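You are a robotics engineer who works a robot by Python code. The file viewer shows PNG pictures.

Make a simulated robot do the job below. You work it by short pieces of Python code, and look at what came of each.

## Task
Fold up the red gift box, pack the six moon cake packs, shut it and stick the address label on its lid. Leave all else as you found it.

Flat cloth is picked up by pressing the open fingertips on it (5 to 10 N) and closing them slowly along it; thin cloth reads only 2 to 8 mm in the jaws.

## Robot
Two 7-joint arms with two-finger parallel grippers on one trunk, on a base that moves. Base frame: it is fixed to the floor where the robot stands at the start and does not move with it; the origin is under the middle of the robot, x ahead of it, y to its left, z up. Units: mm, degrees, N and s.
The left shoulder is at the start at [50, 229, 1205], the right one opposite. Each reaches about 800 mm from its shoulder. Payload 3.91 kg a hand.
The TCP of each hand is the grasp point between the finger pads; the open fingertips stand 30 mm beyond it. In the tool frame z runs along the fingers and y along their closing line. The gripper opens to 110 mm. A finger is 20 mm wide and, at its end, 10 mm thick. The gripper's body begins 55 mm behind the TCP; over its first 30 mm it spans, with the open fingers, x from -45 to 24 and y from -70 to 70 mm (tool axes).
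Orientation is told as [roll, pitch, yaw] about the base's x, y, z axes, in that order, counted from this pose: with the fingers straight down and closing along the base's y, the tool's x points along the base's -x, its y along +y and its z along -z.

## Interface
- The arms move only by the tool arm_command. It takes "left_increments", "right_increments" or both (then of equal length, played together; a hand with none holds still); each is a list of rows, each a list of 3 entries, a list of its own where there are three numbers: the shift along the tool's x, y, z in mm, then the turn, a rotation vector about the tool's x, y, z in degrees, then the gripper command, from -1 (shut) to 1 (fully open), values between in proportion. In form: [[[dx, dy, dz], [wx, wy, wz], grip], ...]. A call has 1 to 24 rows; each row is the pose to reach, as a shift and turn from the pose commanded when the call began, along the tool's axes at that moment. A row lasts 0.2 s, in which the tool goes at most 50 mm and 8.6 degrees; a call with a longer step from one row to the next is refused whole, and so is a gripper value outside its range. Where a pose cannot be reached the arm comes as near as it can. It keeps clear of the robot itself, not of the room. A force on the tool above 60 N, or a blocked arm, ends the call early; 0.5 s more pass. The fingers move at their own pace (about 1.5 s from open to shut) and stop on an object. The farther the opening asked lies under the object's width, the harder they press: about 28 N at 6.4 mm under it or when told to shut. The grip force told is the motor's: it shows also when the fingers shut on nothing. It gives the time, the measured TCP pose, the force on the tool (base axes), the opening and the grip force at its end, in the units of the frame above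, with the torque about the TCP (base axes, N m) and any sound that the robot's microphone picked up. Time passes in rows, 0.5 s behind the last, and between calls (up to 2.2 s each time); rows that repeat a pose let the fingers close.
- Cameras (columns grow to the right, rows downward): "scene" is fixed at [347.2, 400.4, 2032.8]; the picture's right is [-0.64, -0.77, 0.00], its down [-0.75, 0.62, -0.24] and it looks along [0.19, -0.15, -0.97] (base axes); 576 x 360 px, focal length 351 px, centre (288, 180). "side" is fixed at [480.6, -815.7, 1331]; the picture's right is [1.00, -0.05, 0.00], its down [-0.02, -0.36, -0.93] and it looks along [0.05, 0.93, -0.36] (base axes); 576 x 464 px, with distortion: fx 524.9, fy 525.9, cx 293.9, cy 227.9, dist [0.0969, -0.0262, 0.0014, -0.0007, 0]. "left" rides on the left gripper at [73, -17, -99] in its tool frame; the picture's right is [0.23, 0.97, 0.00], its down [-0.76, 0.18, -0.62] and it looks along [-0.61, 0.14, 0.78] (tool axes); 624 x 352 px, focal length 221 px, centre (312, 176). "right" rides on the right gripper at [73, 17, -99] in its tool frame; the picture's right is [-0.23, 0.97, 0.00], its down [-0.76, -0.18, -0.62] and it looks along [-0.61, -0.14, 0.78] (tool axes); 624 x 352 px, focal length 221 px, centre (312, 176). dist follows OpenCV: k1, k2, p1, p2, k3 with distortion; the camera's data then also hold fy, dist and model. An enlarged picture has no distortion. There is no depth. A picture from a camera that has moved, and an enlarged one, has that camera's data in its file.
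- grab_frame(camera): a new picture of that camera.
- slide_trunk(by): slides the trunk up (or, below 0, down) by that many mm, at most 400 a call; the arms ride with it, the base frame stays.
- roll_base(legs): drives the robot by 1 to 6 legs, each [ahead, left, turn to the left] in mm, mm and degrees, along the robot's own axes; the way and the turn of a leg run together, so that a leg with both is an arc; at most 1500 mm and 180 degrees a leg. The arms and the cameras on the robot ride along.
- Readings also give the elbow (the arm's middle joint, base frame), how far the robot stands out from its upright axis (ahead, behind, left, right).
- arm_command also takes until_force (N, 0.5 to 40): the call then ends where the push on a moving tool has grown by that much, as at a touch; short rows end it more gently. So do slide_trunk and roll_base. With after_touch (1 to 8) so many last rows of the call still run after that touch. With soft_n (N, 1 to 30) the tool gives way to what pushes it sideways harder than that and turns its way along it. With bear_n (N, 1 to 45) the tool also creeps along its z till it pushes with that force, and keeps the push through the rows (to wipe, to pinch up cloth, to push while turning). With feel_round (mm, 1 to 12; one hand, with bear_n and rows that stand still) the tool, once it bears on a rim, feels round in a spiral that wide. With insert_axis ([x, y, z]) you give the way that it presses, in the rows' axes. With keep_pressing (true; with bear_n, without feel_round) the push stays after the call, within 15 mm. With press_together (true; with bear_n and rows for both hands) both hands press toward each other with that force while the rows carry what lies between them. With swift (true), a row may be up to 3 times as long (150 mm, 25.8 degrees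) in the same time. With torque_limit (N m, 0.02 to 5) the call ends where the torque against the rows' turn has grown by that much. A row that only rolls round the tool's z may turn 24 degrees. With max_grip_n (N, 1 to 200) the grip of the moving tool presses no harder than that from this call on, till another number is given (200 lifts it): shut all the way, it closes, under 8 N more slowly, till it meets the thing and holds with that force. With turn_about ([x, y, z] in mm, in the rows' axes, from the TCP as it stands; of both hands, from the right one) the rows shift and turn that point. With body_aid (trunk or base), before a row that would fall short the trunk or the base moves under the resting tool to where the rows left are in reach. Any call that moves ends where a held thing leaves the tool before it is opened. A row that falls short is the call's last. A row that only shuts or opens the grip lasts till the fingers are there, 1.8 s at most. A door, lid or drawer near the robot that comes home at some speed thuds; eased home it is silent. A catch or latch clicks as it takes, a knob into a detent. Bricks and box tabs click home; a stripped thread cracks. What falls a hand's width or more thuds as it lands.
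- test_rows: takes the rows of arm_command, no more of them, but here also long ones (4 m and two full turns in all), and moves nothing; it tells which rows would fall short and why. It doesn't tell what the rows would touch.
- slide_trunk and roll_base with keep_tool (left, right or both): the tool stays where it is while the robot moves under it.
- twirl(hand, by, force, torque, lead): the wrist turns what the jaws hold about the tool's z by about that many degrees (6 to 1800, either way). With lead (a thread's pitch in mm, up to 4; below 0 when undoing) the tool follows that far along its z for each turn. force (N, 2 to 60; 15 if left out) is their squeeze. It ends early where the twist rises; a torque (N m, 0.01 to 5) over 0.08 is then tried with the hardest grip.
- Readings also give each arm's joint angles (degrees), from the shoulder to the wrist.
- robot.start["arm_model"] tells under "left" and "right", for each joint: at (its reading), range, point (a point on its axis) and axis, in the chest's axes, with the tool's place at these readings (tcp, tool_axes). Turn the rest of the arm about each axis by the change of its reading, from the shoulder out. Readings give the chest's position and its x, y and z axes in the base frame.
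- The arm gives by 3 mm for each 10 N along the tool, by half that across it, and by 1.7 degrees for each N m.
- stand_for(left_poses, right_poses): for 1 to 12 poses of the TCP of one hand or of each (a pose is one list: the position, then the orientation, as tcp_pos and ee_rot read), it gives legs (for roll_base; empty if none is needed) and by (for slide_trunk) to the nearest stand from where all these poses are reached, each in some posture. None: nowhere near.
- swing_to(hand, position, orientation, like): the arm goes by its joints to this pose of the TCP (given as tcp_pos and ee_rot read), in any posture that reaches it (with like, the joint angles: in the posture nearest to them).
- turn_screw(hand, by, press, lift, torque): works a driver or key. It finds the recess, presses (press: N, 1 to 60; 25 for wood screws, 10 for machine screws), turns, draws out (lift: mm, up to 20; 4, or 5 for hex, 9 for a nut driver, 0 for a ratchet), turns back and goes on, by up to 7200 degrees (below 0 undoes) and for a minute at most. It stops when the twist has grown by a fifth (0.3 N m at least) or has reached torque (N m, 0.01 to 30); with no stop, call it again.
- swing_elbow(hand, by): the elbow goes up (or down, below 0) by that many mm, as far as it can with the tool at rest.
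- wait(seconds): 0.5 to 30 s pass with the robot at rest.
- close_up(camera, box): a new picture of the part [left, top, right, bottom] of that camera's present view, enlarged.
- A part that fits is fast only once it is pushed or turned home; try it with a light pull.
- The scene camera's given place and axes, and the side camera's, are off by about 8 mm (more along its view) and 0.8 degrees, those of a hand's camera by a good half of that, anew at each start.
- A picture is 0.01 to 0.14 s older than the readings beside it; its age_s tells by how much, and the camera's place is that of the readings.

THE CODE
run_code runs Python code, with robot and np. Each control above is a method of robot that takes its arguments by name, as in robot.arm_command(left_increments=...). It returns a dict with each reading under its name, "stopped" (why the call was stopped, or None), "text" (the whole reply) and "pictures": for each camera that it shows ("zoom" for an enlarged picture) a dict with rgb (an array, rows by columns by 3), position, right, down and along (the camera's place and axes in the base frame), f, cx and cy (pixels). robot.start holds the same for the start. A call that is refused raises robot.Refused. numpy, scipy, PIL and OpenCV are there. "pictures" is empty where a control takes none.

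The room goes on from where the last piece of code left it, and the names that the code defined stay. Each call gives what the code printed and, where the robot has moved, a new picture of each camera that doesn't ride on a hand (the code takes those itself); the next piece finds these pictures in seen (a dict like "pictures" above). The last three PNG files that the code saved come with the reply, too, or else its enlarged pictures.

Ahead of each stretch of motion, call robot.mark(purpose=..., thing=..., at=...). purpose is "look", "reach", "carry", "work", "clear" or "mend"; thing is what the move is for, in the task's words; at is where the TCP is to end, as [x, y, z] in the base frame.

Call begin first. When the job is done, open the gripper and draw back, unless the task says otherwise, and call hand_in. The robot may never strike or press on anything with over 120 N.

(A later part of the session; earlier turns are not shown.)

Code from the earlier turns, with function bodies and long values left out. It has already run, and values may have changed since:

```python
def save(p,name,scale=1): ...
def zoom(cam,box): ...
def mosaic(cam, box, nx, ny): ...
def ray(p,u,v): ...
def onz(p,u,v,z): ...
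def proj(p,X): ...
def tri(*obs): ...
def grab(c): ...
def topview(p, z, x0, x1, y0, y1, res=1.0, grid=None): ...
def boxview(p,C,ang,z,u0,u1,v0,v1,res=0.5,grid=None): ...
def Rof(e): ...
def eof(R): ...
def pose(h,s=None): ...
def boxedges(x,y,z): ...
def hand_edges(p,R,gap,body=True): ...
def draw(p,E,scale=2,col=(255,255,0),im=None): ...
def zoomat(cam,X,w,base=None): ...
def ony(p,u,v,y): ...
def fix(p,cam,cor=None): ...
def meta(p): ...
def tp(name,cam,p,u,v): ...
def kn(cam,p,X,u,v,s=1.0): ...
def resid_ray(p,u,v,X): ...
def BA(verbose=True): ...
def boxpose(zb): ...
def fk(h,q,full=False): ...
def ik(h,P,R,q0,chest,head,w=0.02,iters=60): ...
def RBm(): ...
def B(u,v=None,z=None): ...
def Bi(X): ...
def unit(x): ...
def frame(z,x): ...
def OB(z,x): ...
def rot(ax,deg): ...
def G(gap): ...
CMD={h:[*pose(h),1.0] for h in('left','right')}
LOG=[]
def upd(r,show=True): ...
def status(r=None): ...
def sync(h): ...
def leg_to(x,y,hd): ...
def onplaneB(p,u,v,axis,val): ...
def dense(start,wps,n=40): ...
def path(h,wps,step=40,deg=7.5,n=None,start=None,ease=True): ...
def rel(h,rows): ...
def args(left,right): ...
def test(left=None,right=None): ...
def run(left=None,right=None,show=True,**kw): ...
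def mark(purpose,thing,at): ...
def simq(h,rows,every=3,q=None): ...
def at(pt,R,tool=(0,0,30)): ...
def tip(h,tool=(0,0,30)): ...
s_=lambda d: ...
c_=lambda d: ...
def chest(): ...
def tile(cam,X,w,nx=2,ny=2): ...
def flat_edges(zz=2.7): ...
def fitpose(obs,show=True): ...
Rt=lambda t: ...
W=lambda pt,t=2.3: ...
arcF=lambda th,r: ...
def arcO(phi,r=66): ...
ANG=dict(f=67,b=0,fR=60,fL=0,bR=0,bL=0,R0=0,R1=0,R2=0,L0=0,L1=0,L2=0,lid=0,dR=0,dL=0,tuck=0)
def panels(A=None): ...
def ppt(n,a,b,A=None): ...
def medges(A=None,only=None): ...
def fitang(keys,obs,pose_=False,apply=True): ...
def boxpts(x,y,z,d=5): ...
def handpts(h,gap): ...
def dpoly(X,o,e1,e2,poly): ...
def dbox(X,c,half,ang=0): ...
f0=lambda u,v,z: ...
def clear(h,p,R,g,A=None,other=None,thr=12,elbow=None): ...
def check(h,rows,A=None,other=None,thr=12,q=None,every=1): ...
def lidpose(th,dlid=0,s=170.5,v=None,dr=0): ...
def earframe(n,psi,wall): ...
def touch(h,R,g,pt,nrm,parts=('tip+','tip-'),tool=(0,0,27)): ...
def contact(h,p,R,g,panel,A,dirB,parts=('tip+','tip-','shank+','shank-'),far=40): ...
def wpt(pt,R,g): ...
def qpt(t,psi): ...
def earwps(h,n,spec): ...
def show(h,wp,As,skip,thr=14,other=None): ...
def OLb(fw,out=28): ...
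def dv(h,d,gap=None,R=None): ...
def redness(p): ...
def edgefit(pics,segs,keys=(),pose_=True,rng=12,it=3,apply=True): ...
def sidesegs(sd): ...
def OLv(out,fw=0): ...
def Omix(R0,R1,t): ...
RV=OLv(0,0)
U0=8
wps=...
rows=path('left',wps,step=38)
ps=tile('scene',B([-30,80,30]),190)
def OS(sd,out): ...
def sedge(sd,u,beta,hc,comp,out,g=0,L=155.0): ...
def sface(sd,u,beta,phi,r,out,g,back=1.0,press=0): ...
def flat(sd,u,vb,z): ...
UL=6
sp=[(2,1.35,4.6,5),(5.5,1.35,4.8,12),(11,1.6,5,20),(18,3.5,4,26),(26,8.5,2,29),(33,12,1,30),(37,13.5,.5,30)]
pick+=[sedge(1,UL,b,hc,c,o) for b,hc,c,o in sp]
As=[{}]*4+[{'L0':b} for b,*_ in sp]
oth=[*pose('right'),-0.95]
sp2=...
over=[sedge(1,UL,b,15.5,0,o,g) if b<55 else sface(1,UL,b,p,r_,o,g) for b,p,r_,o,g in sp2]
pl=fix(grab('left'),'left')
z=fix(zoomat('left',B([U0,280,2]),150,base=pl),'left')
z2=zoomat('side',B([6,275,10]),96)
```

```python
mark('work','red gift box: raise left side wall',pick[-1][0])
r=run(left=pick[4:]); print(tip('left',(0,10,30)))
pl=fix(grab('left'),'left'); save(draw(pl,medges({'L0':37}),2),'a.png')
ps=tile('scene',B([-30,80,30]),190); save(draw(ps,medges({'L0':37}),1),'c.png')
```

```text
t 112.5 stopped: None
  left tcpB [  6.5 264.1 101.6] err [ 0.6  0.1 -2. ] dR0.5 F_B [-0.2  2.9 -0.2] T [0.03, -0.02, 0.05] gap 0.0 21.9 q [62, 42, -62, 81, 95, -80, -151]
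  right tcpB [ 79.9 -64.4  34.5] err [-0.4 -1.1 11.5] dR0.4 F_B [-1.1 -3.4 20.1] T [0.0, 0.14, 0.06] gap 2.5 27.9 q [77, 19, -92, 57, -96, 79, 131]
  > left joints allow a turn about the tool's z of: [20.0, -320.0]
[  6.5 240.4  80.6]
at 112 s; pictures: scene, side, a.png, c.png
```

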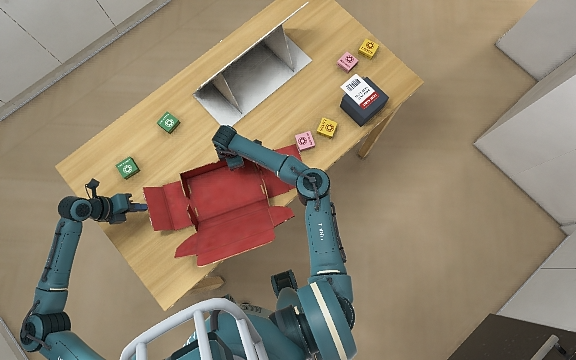

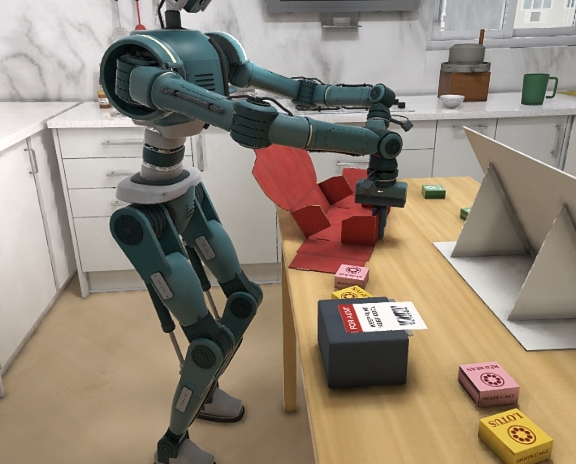

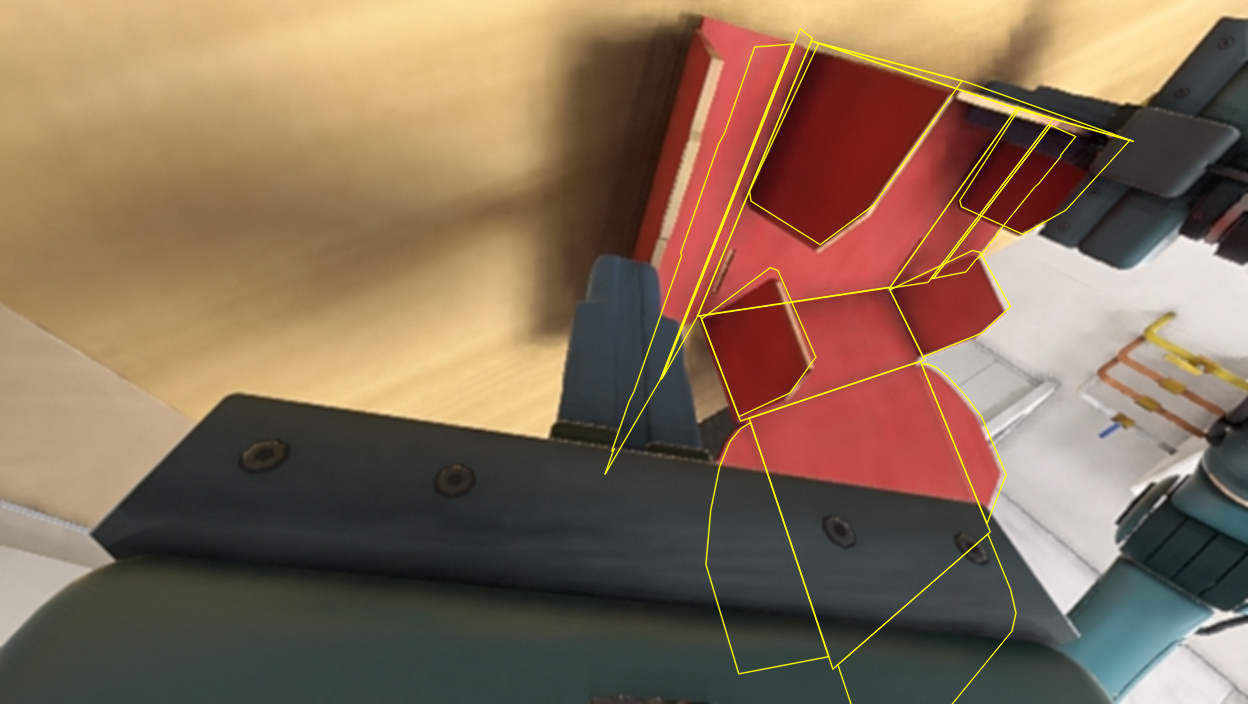

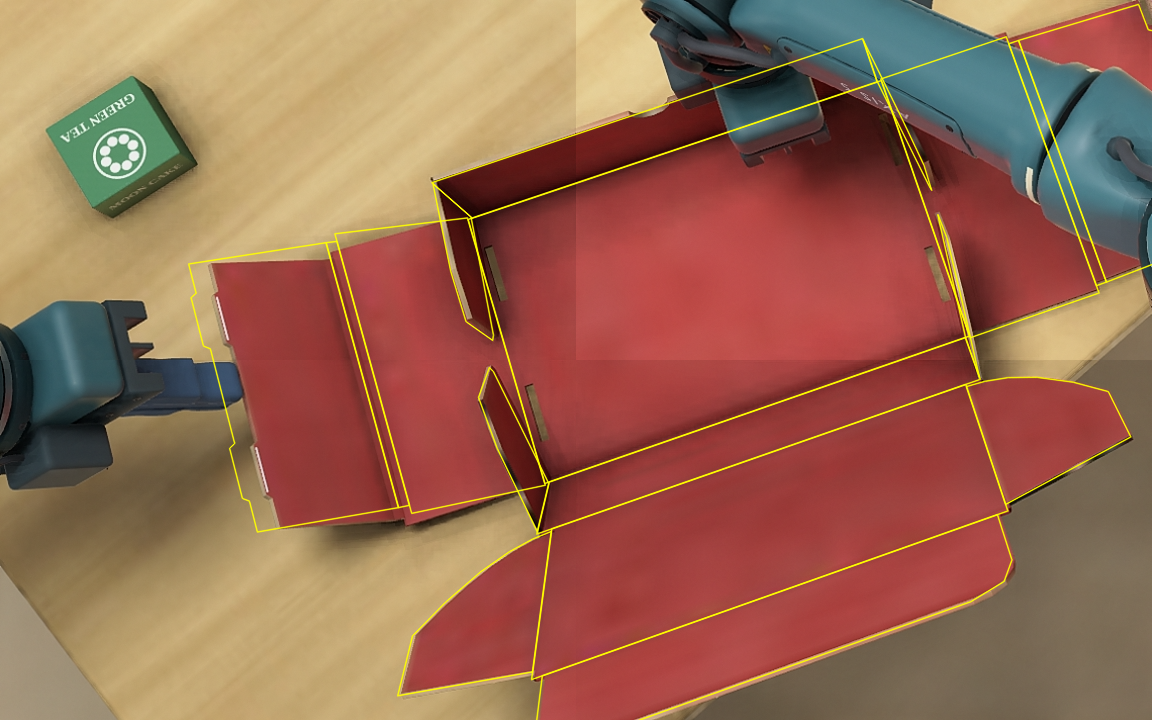

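```python
ANG.update(L0=9,L1=25,L2=25)
fitang(['L0','L1','L2'],[(ps,213,263,'L2',73.5,73),(ps,281,526,'L2',-73.5,73),(ps,407,524,'L0',-80.5,76.5),(pl,702/2,17/2,'L0',80.5,76.5),(pl,718/2,60/2,'L2',73.5,73)])
z=fix(zoomat('left',B([70,205,25]),110,base=pl),'left'); save(z,'a.png',2)
z=fix(zoomat('left',B([16,240,80]),110,base=pl),'left'); save(z,'b.png',2)
z=zoomat('scene',B([-75,205,20]),40); save(z,'c.png',2)
```

```text
{'L0': 9.4, 'L1': 19.3, 'L2': 31.0} pose [] res [1.8 2.4 2.7 3.6 4. ]
at 112 s; pictures: a.png, b.png, c.png
```

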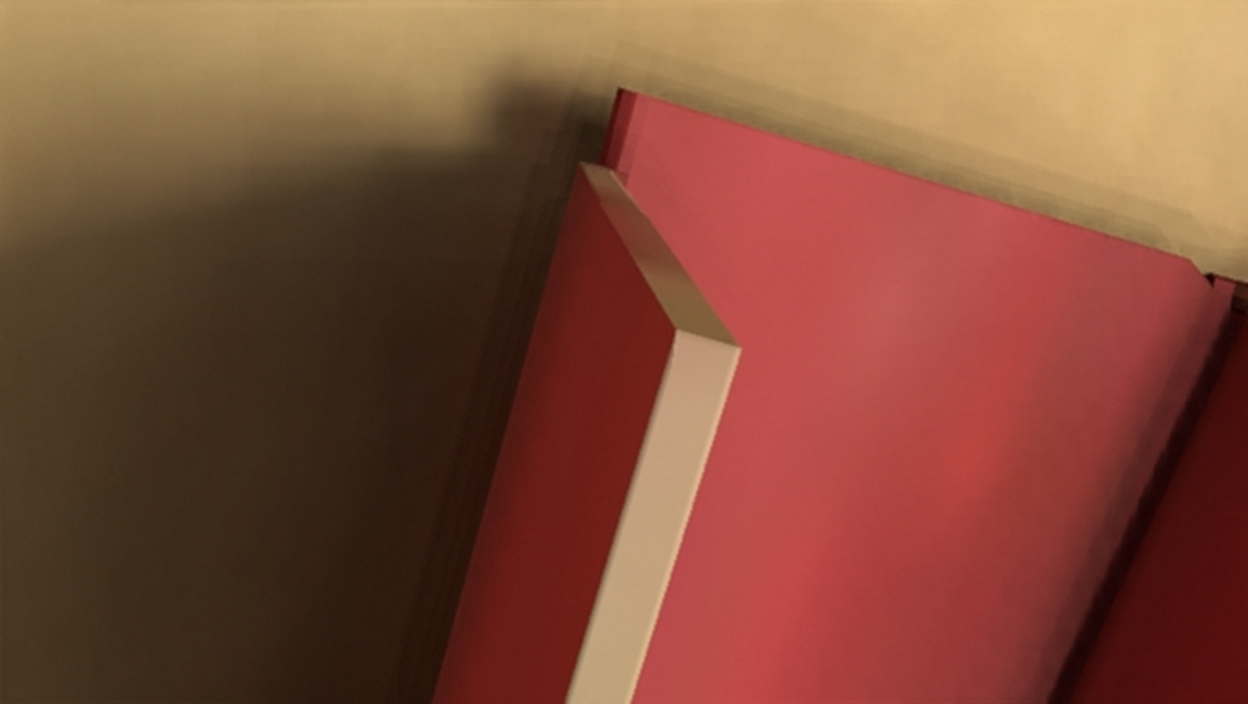

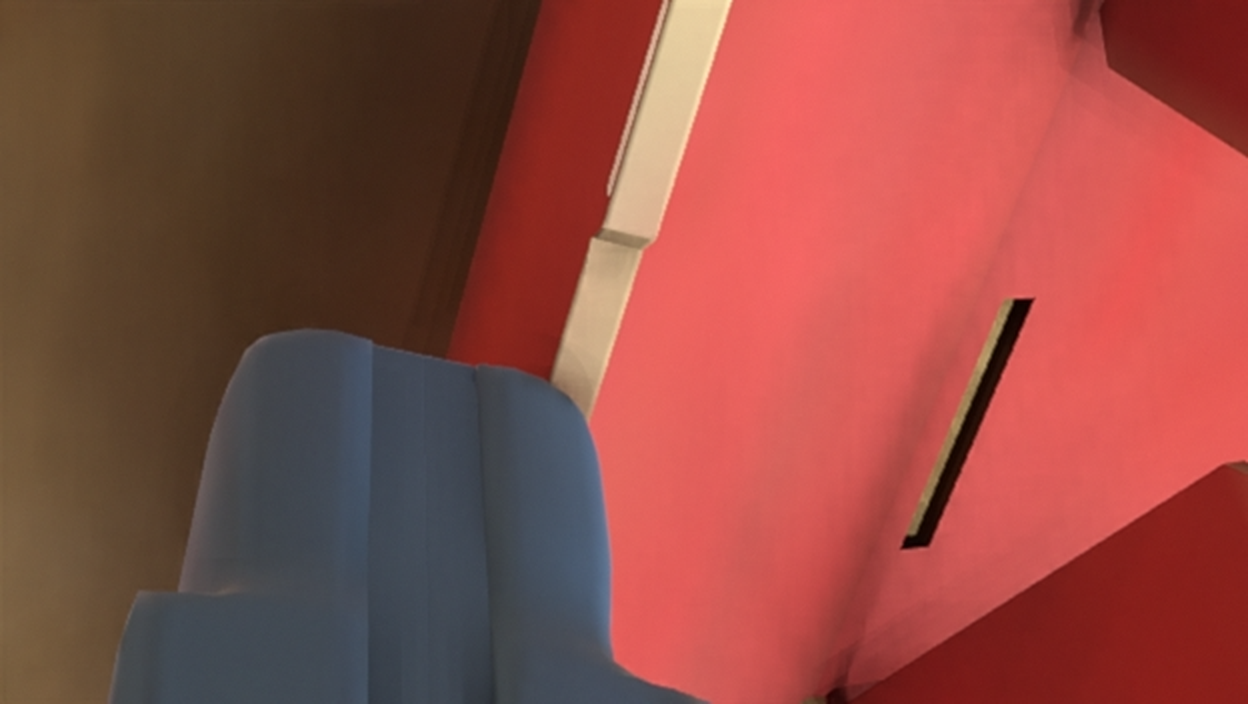

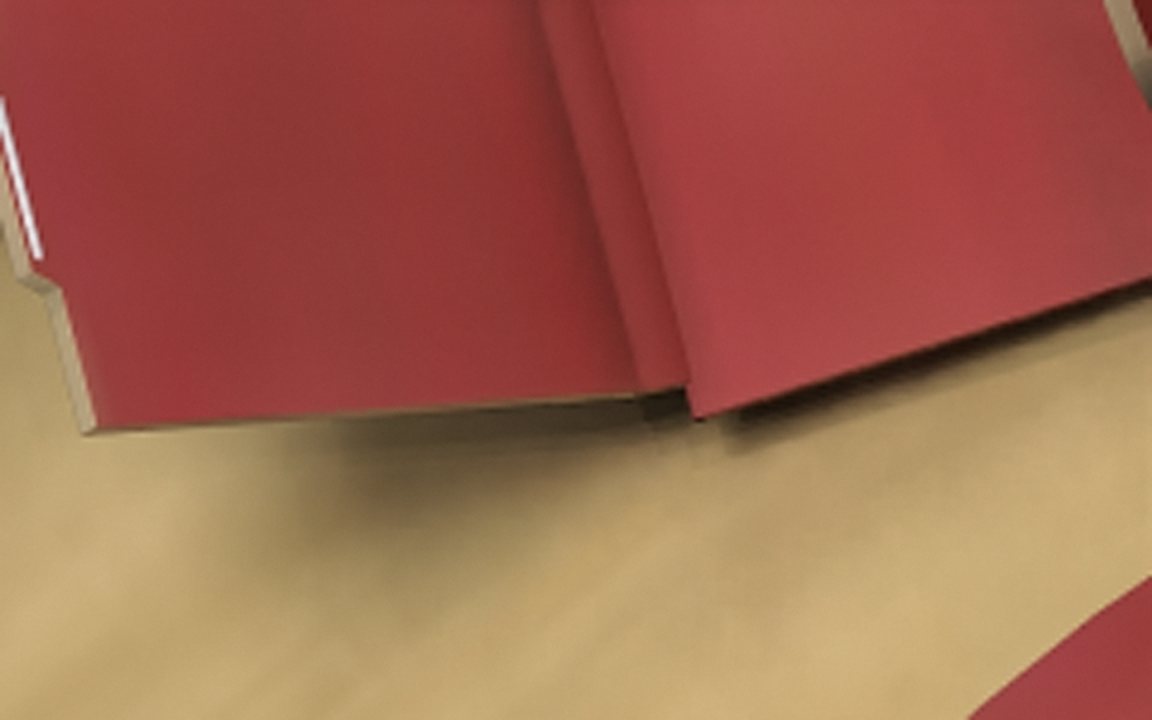

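```python
def sface(sd,u,beta,phi,r,out,g,back=1.0,press=0):
    "inner fingertip on the inner wall's outer face, r from the top fold (both creases share the fold)"
    R=OS(sd,out);t=beta+phi;m=beta+phi/2
    v=123.5+76.5*c_(beta)+6*c_(m)+(r-6)*c_(t)+(1.35-press)*s_(t);z=1.35+76.5*s_(beta)+6*s_(m)+(r-6)*s_(t)-(1.35-press)*c_(t)
    return [at([u,sd*v,z],R,(0,sd*(g/2+10*back),30)),R,G(g)]
sp2=[(0,55,72,30,0),(-1,58,61,30,0),(8,59,61,30,0),(19,60,61,30,0),(31,60,61,29,0),(43,60,61,28,12),(55,60,61,26,26),(67,60,61,24,40),(78,60,61,22,54),(86,60,61,21,66),(90,60,61,20,76)]
over=[sface(1,UL,b,p,r_,o,g) for b,p,r_,o,g in sp2]
show('left',over,[{'L0':b,'L1':p/2,'L2':p/2,'fL':90,'bL':90} for b,p,*_ in sp2],[],other=oth)
if test(left=over):
    mark('work','red gift box: raise left side wall',over[-1][0])
    r=run(left=over); print(tip('left',(0,48,30)))
ANG.update(L0=90,L1=30,L2=30,fL=90,bL=95)
pl=fix(grab('left'),'left'); save(draw(pl,medges(None),2),'a.png')
ps=tile('scene',B([-30,40,30]),170); save(draw(ps,medges(None),1),'b.png')
pd=tile('side',B([-10,60,60]),200); save(pd,'c.png')
```

```text
{'L0': 0, 'L1': 27.5, 'L2': 27.5, 'fL': 90, 'bL': 90} [  6. 253.  52.] q [60, 42, -62, 80, 94, -78, -153]  [(-0.6, 'tip+', 'L2'), (9.4, 'tip-', 'L2')]
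{'L0': -1, 'L1': 29.0, 'L2': 29.0, 'fL': 90, 'bL': 90} [  6. 245.  43.] q [59, 41, -63, 80, 93, -76, -153]  [(-0.8, 'tip+', 'L2'), (8.6, 'shank+', 'L2'), (9.0, 'tip-', 'L2'), (13.0, 'shank-', 'L2')]
{'L0': 8, 'L1': 29.5, 'L2': 29.5, 'fL': 90, 'bL': 90} [  6. 235.  61.] q [61, 41, -63, 81, 93, -78, -150]  [(-0.0, 'tip+', 'L2'), (9.0, 'shank+', 'L2'), (9.9, 'tip-', 'L2')]
{'L0': 19, 'L1': 30.0, 'L2': 30.0, 'fL': 90, 'bL': 90} [  6. 220.  80.] q [62, 40, -63, 83, 93, -79, -147]  [(-0.0, 'tip+', 'L2'), (9.4, 'tip-', 'L2'), (10.0, 'shank+', 'L2')]
{'L0': 31, 'L1': 30.0, 'L2': 30.0, 'fL': 90, 'bL': 90} [  6. 201.  96.] q [65, 38, -63, 84, 92, -80, -143]  [(-0.1, 'tip+', 'L2'), (8.6, 'tip-', 'L2'), (12.3, 'shank+', 'L2')]
{'L0': 43, 'L1': 30.0, 'L2': 30.0, 'fL': 90, 'bL': 90} [  6. 184. 106.] q [66, 36, -64, 85, 91, -81, -140]  [(-0.1, 'tip+', 'L2')]
{'L0': 55, 'L1': 30.0, 'L2': 30.0, 'fL': 90, 'bL': 90} [  6. 167. 110.] q [68, 33, -65, 85, 89, -82, -136]  [(-0.1, 'tip+', 'L2')]
{'L0': 67, 'L1': 30.0, 'L2': 30.0, 'fL': 90, 'bL': 90} [  6. 148. 110.] q [69, 30, -67, 85, 87, -83, -133]  [(-0.1, 'tip+', 'L2')]
{'L0': 78, 'L1': 30.0, 'L2': 30.0, 'fL': 90, 'bL': 90} [  6. 132. 106.] q [70, 27, -68, 84, 85, -83, -131]  [(-0.1, 'tip+', 'L2')]
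{'L0': 86, 'L1': 30.0, 'L2': 30.0, 'fL': 90, 'bL': 90} [  6. 122. 100.] q [70, 25, -69, 83, 84, -83, -130]  [(-0.1, 'tip+', 'L2')]
{'L0': 90, 'L1': 30.0, 'L2': 30.0, 'fL': 90, 'bL': 90} [  6. 119.  95.] q [70, 25, -70, 82, 83, -83, -129]  [(-0.1, 'tip+', 'L2')]
test(11): every row is in reach
t 115.0 stopped: None
  left tcpB [  9.8 128.2 122.9] err [ 3.3 -2.  -0.6] dR0.3 F_B [0.6 3.1 0.9] T [-0.02, -0.04, 0.08] gap 75.7 0.1 q [70, 24, -70, 81, 84, -83, -130]
  right tcpB [ 79.9 -64.4  34.4] err [-0.4 -1.1 11.4] dR0.4 F_B [-0.9 -2.3 19.8] T [-0.05, 0.13, 0.03] gap 2.5 28.3 q [77, 20, -92, 57, -96, 79, 131]
  > left joints allow a turn about the tool's z of: [40.0, -320.0]
[  9.8  72.8 111.3]
at 115 s; pictures: scene, side, a.png, b.png, c.png
```

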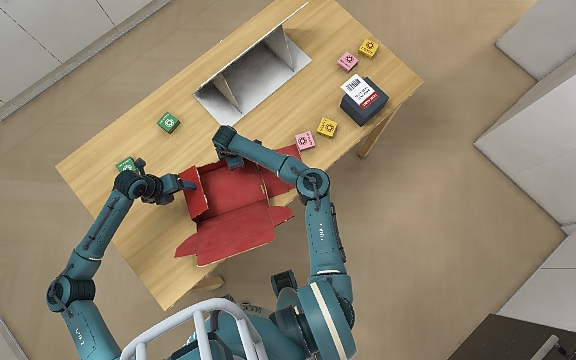

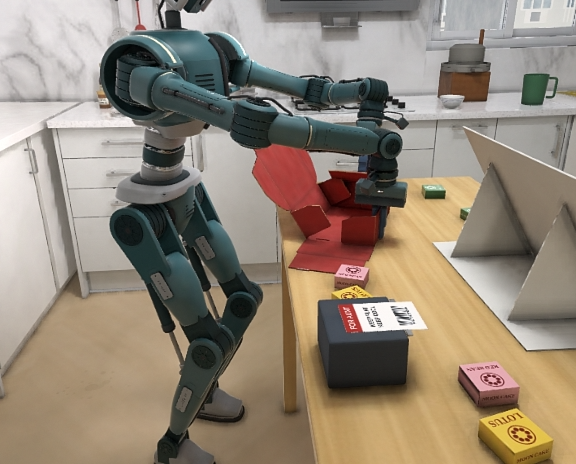

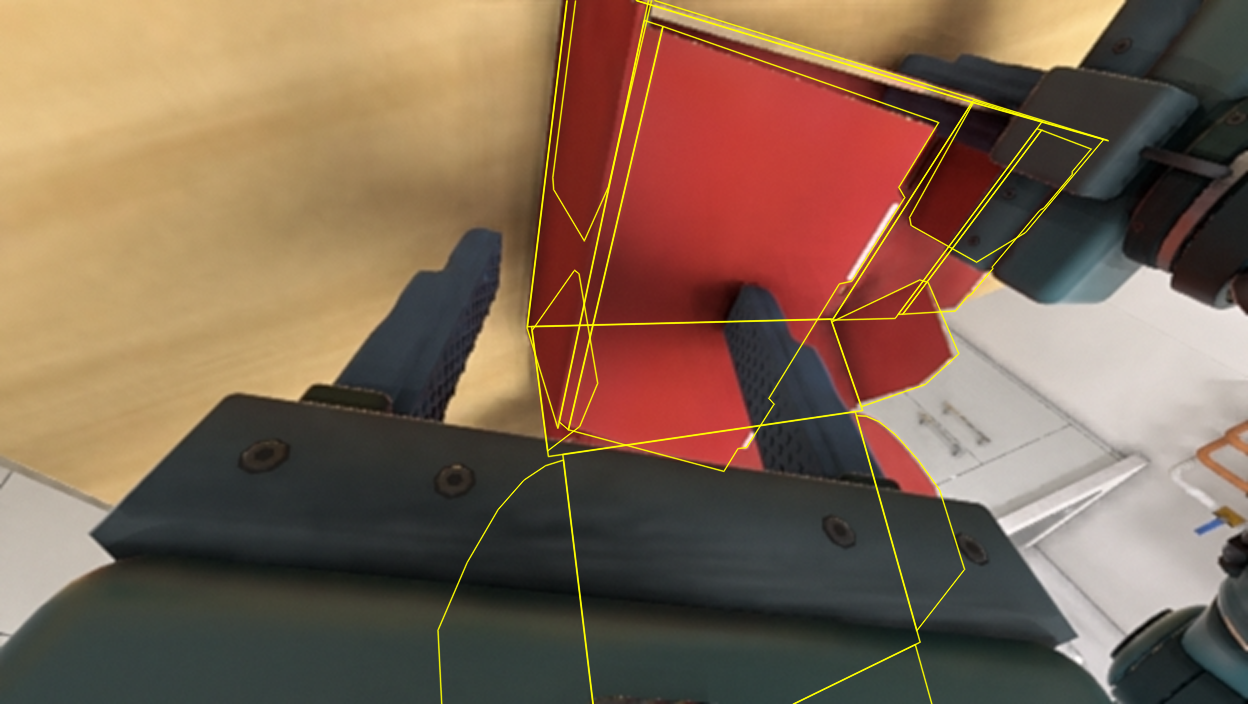

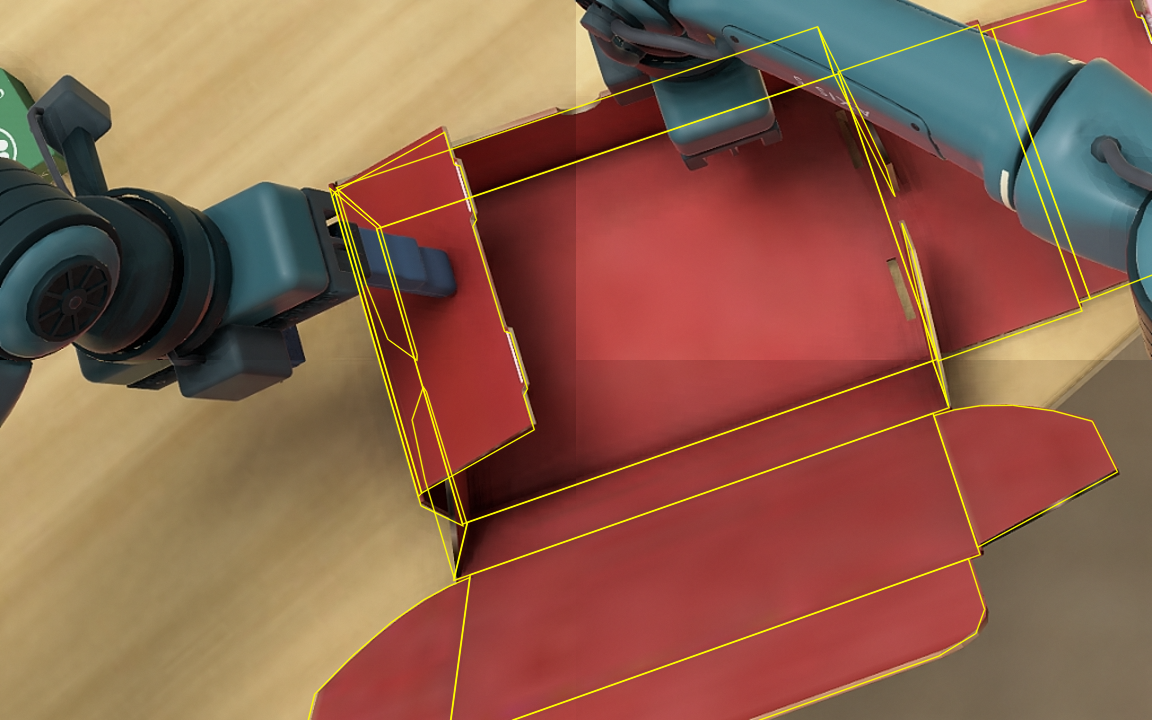

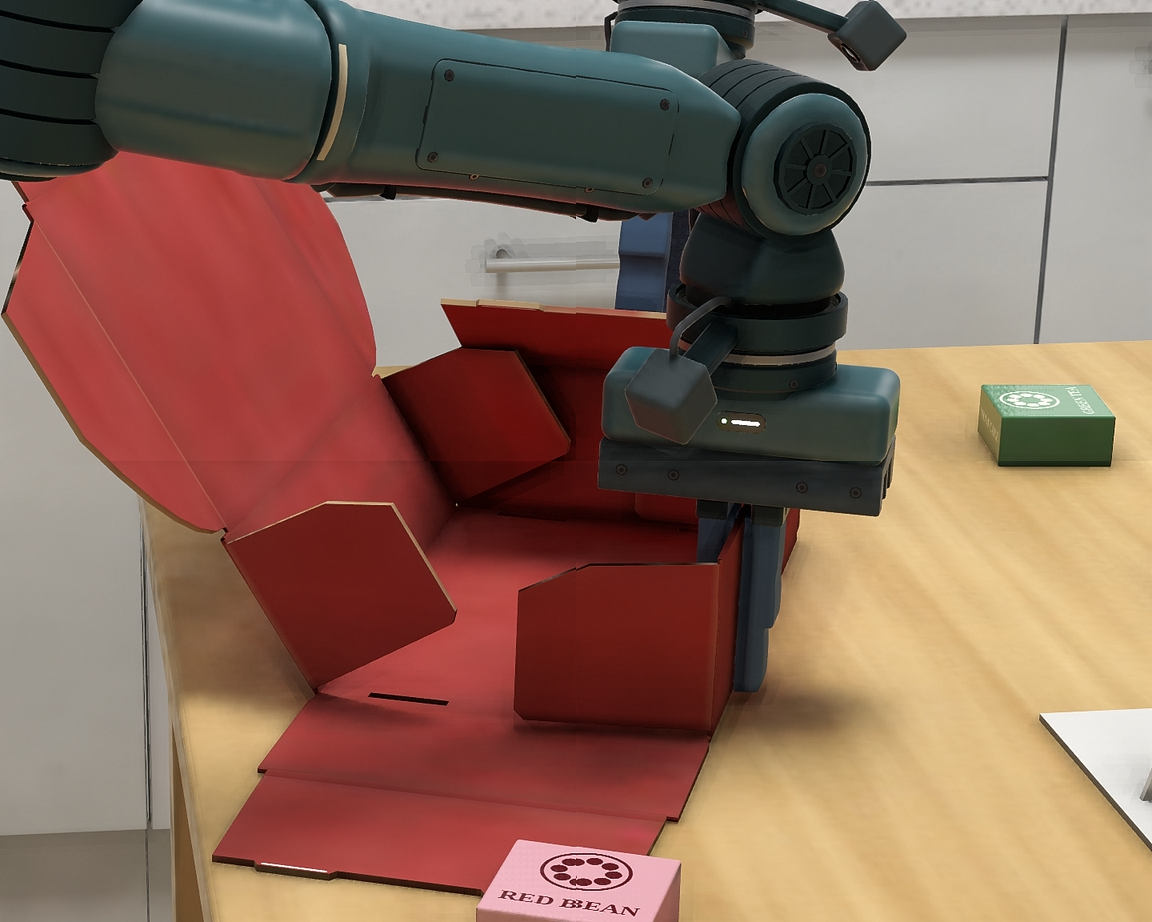

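```python
for l in LOG[-22:-9]: print(l['time_s'],np.round(Bi(l['right_tcp_pos'])),l['right_finger_gap'])
fitang(['b','bR','fR'],[(pd,391,503,'bR',74.5,57),(pd,327,502,'bR',49,69.5),(pd,456,612,'bR',74.5,6.5),(pd,519,592,'fR',74.5,57),(pd,515,712,'fR',74.5,6.5),(pd,580,567,'fR',49,69.5),(ps,903,221,'bR',74.5,6.5),(ps,912,249,'bR',74.5,57),(ps,948,407,'b',-121,75.5),(ps,895,193,'fR',74.5,6.5)])
for t in(31,29,26,23,20,16,12,8,4,2): print(t,np.round(qpt(t,84),1),np.round(ppt('fR',74.5,57,{'f':90-t,'fR':84}),1),np.round(ppt('fR',49,69.5,{'f':90-t,'fR':84}),1))
```

```text
59.6 [-188.  -77.  145.] 2.1
60.2 [-189.  -76.  145.] 2.1
63.0 [ 36. -64. 121.] 2.1
64.0 [ 52. -63. 100.] 4.3
68.1 [-185.  -77.  144.] 2.2
70.7 [-179. -127.  143.] 36.5
74.0 [-148.  -90.   47.] 0.0
77.4 [-72.  28.  45.] 0.0
80.5 [ -6. -25. 146.] 92.6
83.5 [-14.  16.  96.] 24.8
84.6 [-14.  20.  91.] 22.7
88.9 [-12.  21.  87.] 23.4
90.6 [-12.  -9.  87.] 10.5
{'b': 59.3, 'bR': 84.1, 'fR': 81.8} pose [] res [1.9 0.4 1.8 0.5 0.7 2.8 1.7 1.5 2.1 1.7]
31 [  42.8 -128.8   88.4] [  45.3 -128.8   88.4] [  73.5 -126.1   86.1]
29 [  39.8 -128.8   87.2] [  42.3 -128.8   87.2] [  70.6 -126.1   85.8]
26 [  35.4 -128.8   85.1] [  37.9 -128.8   85.1] [  66.2 -126.1   85.2]
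23 [  32.  -128.4   83.2] [  33.6 -128.8   82.8] [  61.8 -126.1   84.4]
20 [  28.6 -128.    81.2] [  29.4 -128.8   80.3] [  57.5 -126.1   83.4]
16 [  23.2 -128.    78.1] [  24.  -128.8   76.6] [  51.8 -126.1   81.6]
12 [  18.  -128.    74.6] [  18.9 -128.8   72.6] [  46.3 -126.1   79.5]
8 [  13.  -128.    70.8] [  14.1 -128.8   68.2] [  40.9 -126.1   77. ]
4 [   8.3 -128.    66.7] [   9.6 -128.8   63.4] [  35.7 -126.1   74.1]
2 [   6.  -128.    64.5] [   7.4 -128.8   61. ] [  33.2 -126.1   72.6]
at 115 s; pictures: none, as the robot has not moved
```

```python
RQ=OB([0,s_(6),-c_(6)],[0,-1,0])
RFh=CMD['right'][1]; p0=tip('right'); vh=p0[1]+0.6
rel_=[[at([u,vh,zz],RFh),RFh,G(g)] for g,u,zz in((0,79.8,0),(0,79.8,5.5),(7,82.5,6.5),(16,87,8),(26,92,11),(36,97,20))]
Rm=Omix(RFh,RQ,.5)
go=path('right',[[at([98,vh-2,55],RFh),RFh,G(48)],[at([88,-78,92],Rm),Rm,G(62)],[at([40,-112,103],RQ),RQ,G(78)],[at([0,-128,98],RQ),RQ,G(86)]],step=38,start=rel_[-1])
ts=[31,27.5,24,20,16,12,8,3.5];dz=[1.5,0,-1,-1.5,-2,-2,-2.2,-2.4]
qq=[]
for t,d in zip(ts,dz):
    a,v,zz=qpt(t,84); qq.append([at([0,-128,zz+d],RQ),RQ,G(2*a)])
Lq=sface(1,UL+1,88,66,61,19,76)
othL=[*pose('left'),G(76)]
check('right',rel_+go,A={'f':69,'fR':82},other=othL,thr=7)
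show('right',qq,[{'b':90-t,'f':max(69,90-t),'fR':83} for t in ts],['fR','bR'],other=othL,thr=25)
for b in(70,80,87): show('left',[Lq],[{'b':b,'L0':88,'L1':33,'L2':33}],['L2'],thr=30)
print(len(rel_+go),len(qq),Bi(Lq[0])-Bi(CMD['left'][0]))
test(right=rel_+go+qq)
```

```text
r 0 [ 80. -64.  30.]  [(-1.2, 'shank-', 'f'), (-1.2, 'tip+', 'f'), (-1.2, 'tip-', 'f'), (-0.2, 'tip+', 'base'), (-0.2, 'tip-', 'table'), (0.0, 'tip+', 'table')]
r 1 [ 80. -64.  35.]  [(-1.3, 'shank-', 'f'), (-1.3, 'tip-', 'f'), (-0.3, 'tip+', 'f'), (2.7, 'tip+', 'base'), (2.7, 'tip-', 'base'), (5.3, 'tip-', 'table')]
r 2 [ 83. -64.  36.]  [(-1.4, 'tip-', 'f'), (-1.3, 'shank-', 'f'), (0.9, 'tip+', 'f'), (3.8, 'tip+', 'base'), (6.3, 'tip-', 'table'), (6.6, 'tip+', 'table')]
r 3 [ 88. -64.  38.]  [(-1.3, 'shank-', 'f'), (1.1, 'tip-', 'f'), (1.4, 'tip+', 'f'), (5.3, 'tip+', 'base')]
r 4 [ 93. -64.  41.]  [(-1.4, 'shank-', 'f'), (2.5, 'tip+', 'f')]
r 5 [ 98. -64.  50.]  [(5.8, 'tip+', 'f')]
{'b': 59, 'f': 69, 'fR': 83} [   0. -128.   90.] q [82, 46, -88, 93, -92, 83, 140]  []
{'b': 62.5, 'f': 69, 'fR': 83} [   0. -128.   86.] q [82, 46, -88, 93, -92, 82, 140]  []
{'b': 66, 'f': 69, 'fR': 83} [   0. -128.   83.] q [82, 46, -88, 93, -92, 82, 140]  []
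{'b': 70, 'f': 70, 'fR': 83} [   0. -128.   80.] q [81, 46, -88, 93, -92, 81, 140]  []
{'b': 74, 'f': 74, 'fR': 83} [   0. -128.   76.] q [81, 46, -88, 93, -93, 81, 139]  []
{'b': 78, 'f': 78, 'fR': 83} [   0. -128.   73.] q [81, 46, -88, 93, -93, 81, 139]  []
{'b': 82, 'f': 82, 'fR': 83} [   0. -128.   69.] q [80, 46, -89, 92, -93, 80, 139]  []
{'b': 86.5, 'f': 86.5, 'fR': 83} [   0. -128.   64.] q [80, 45, -89, 92, -93, 80, 139]  []
{'b': 70, 'L0': 88, 'L1': 33, 'L2': 33} [  7. 120.  93.] q [71, 24, -71, 82, 83, -83, -129]  [(28.1, 'tip-', 'L0'), (28.1, 'tip-', 'L1')]
{'b': 80, 'L0': 88, 'L1': 33, 'L2': 33} [  7. 120.  93.] q [71, 24, -71, 82, 83, -83, -129]  [(28.1, 'tip-', 'L0'), (28.1, 'tip-', 'L1')]
{'b': 87, 'L0': 88, 'L1': 33, 'L2': 33} [  7. 120.  93.] q [71, 24, -71, 82, 83, -83, -129]  [(28.1, 'tip-', 'L0'), (28.1, 'tip-', 'L1')]
12 8 [ 1.   0.5 -2.5]
test(20): every row is in reach
at 115 s; pictures: scene, side
```

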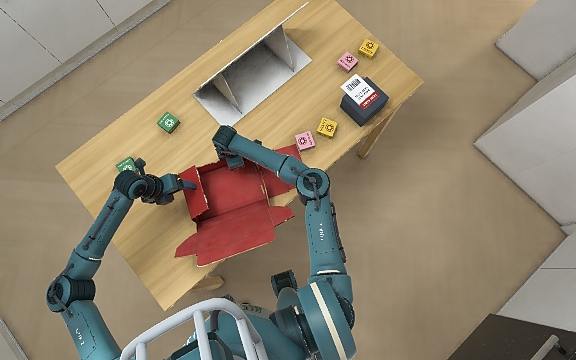

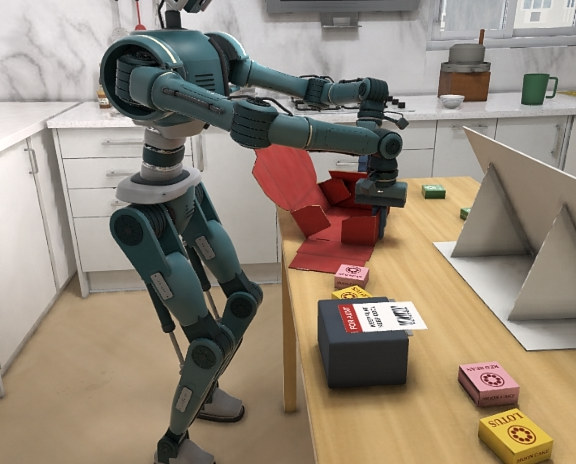

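```python
Lq=sface(1,UL,88,68,61,19,76)
mark('reach','red gift box: right ears, to hold the walls upright',go[-1][0])
r=run(left=[Lq],right=rel_+go)
ANG.update(L0=88,L1=34,L2=34,f=70)
ps=tile('scene',B([-20,0,30]),190); pd=tile('side',B([-10,-20,60]),230); pr=fix(grab('right'),'right')
edgefit([ps],sidesegs('R'),rng=14,apply=False)
E=medges(None); save(draw(ps,E,1),'a.png'); save(draw(pd,E,1),'b.png'); save(draw(pr,E+hand_edges(*pose('right'),86,False),2),'c.png')
```

```text
t 118.1 stopped: None
  left tcpB [  9.7 126.9 119.4] err [ 2.9 -2.7  0.2] dR0.6 F_B [-0.4 -2.   2.7] T [-0.21, -0.01, -0.02] gap 76.3 0.7 q [70, 24, -70, 82, 83, -83, -129]
  right tcpB [  -1.1 -132.2  124.5] err [-1.4 -0.6 -3.3] dR0.4 F_B [ 0.1  0.8 -1.3] T [-0.02, -0.05, -0.03] gap 86.6 0.1 q [83, 46, -88, 94, -91, 83, 141]
  > left joints allow a turn about the tool's z of: [40.0, -320.0]
  > right joints allow a turn about the tool's z of: [30.0, -310.0]
n 27 med|res| 0.06 {} dC(box) [ 1.  -1.3] da -0.32 {'R0': 0.0, 'R2': -0.0}
at 118 s; pictures: scene, side, a.png, b.png, c.png
```

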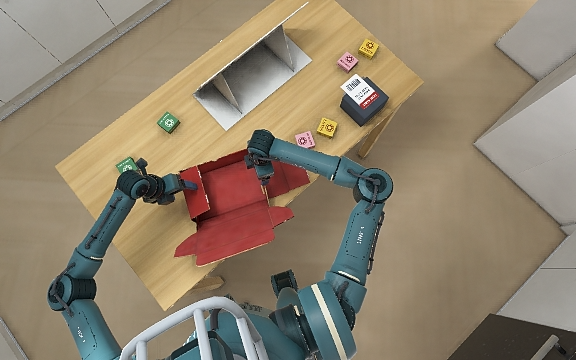

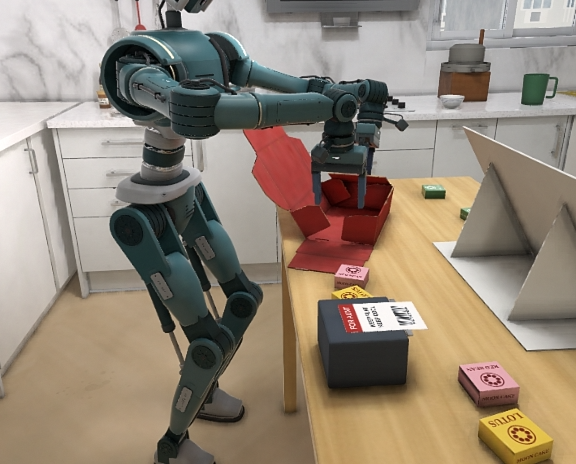

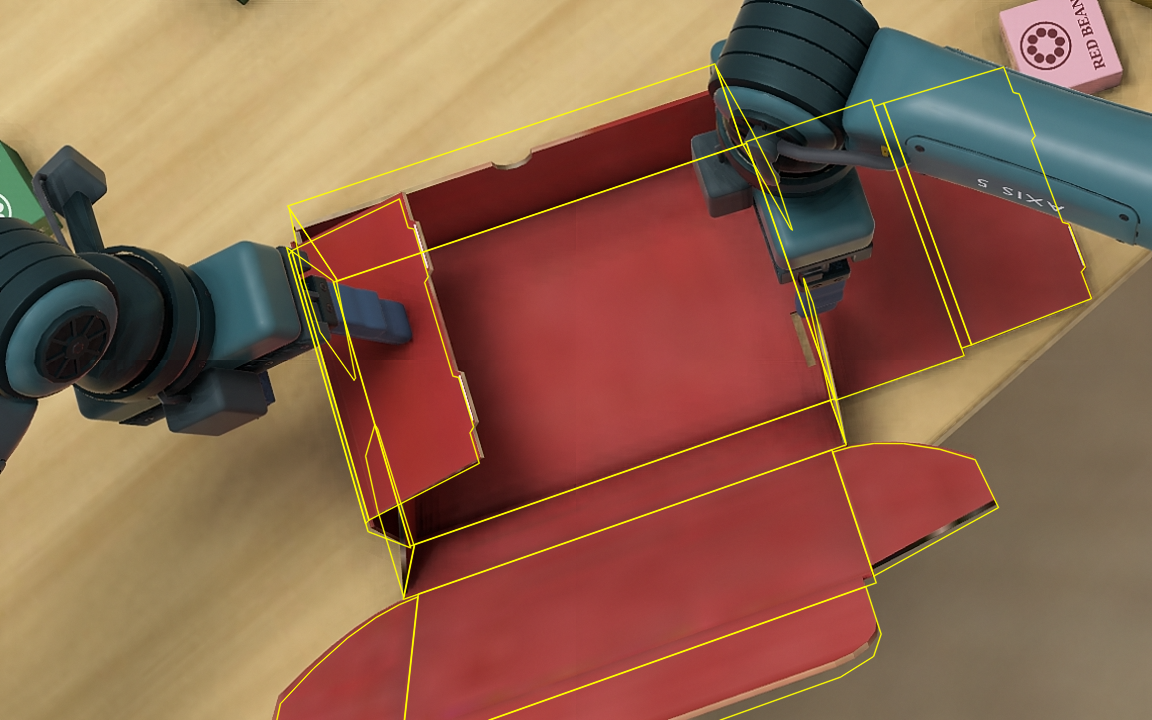

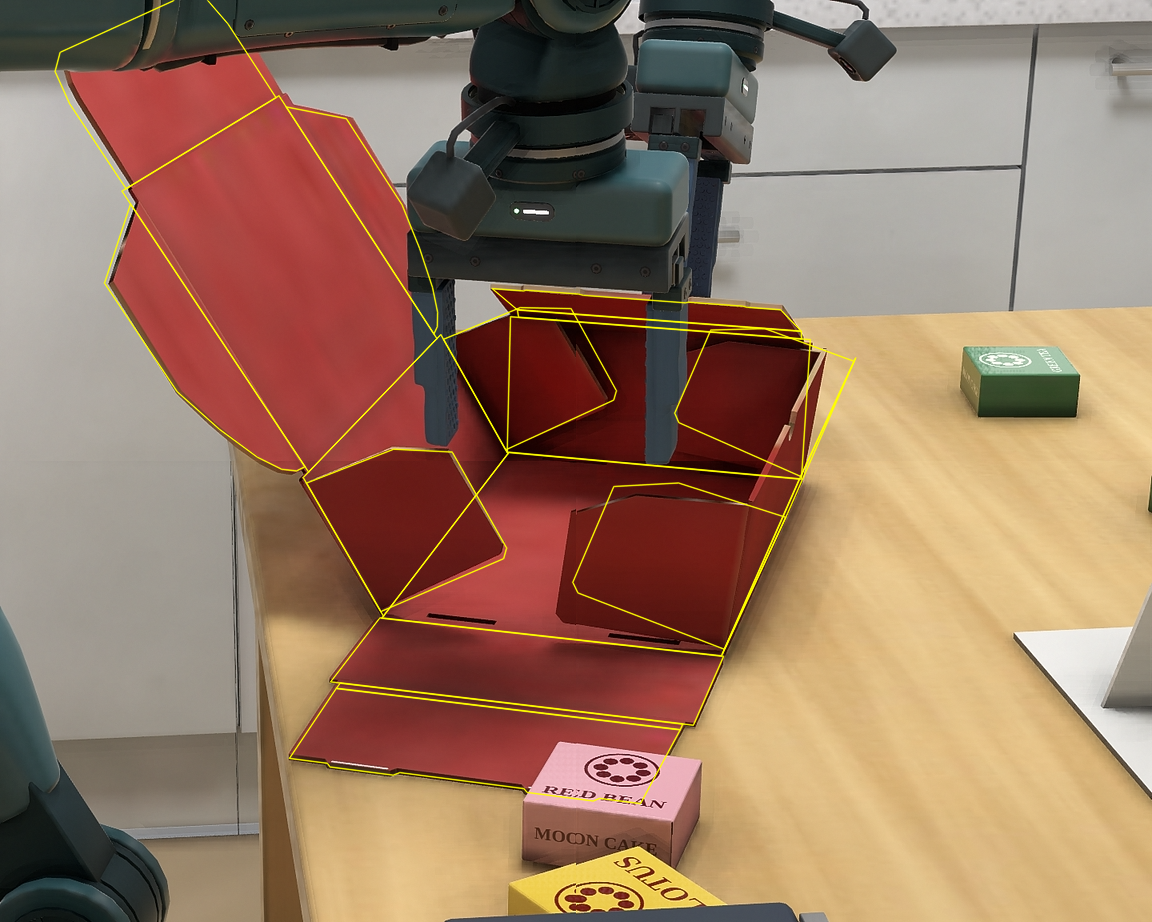

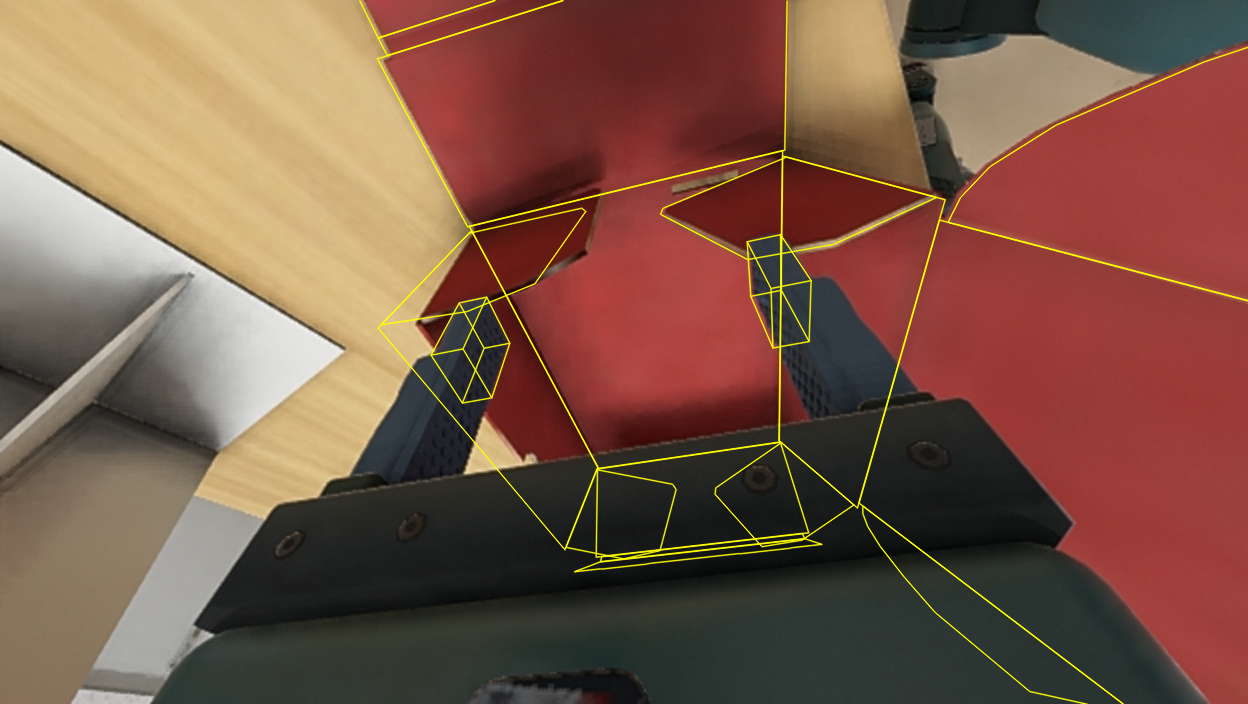

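```python
qq=[]
for t,d in zip(ts,dz):
    a,v,zz=qpt(t,84); qq.append([at([-0.3,-128.3,zz+d+1.3],RQ),RQ,G(2*a)])
mark('work','red gift box: hold long walls upright by the right ears',qq[-1][0])
r=run(right=qq); print(tip('right'))
ANG.update(b=86,f=86,bL=90,lid=-3)
ps=tile('scene',B([-20,0,30]),170); pd=tile('side',B([-10,-20,70]),230); pl=fix(grab('left'),'left')
edgefit([ps],sidesegs('R'),rng=14,apply=False)
E=medges(None); save(draw(ps,E,1),'a.png'); save(pd,'b.png'); save(draw(pl,E,2),'c.png')
```

```text
t 119.9 stopped: None
  left tcpB [  9.6 127.4 119.1] err [ 3.  -2.2 -0.1] dR0.6 F_B [ 0.3 -1.2  2. ] T [-0.18, -0.05, -0.01] gap 76.3 1.1 q [70, 24, -70, 81, 83, -83, -129]
  right tcpB [   0.1 -132.1   98.6] err [ 0.1 -0.7  3.7] dR0.7 F_B [ 2.1 -1.2  8.2] T [-0.03, -0.04, 0.02] gap 14.6 0.1 q [81, 46, -89, 93, -93, 80, 140]
  > right joints allow a turn about the tool's z of: [30.0, -310.0]
[   0.4 -128.8   68.8]
n 28 med|res| 0.23 {} dC(box) [ 0.7 -1.2] da -0.31 {'R0': 0.0, 'R2': -0.1}
at 120 s; pictures: scene, side, a.png, b.png, c.png
```

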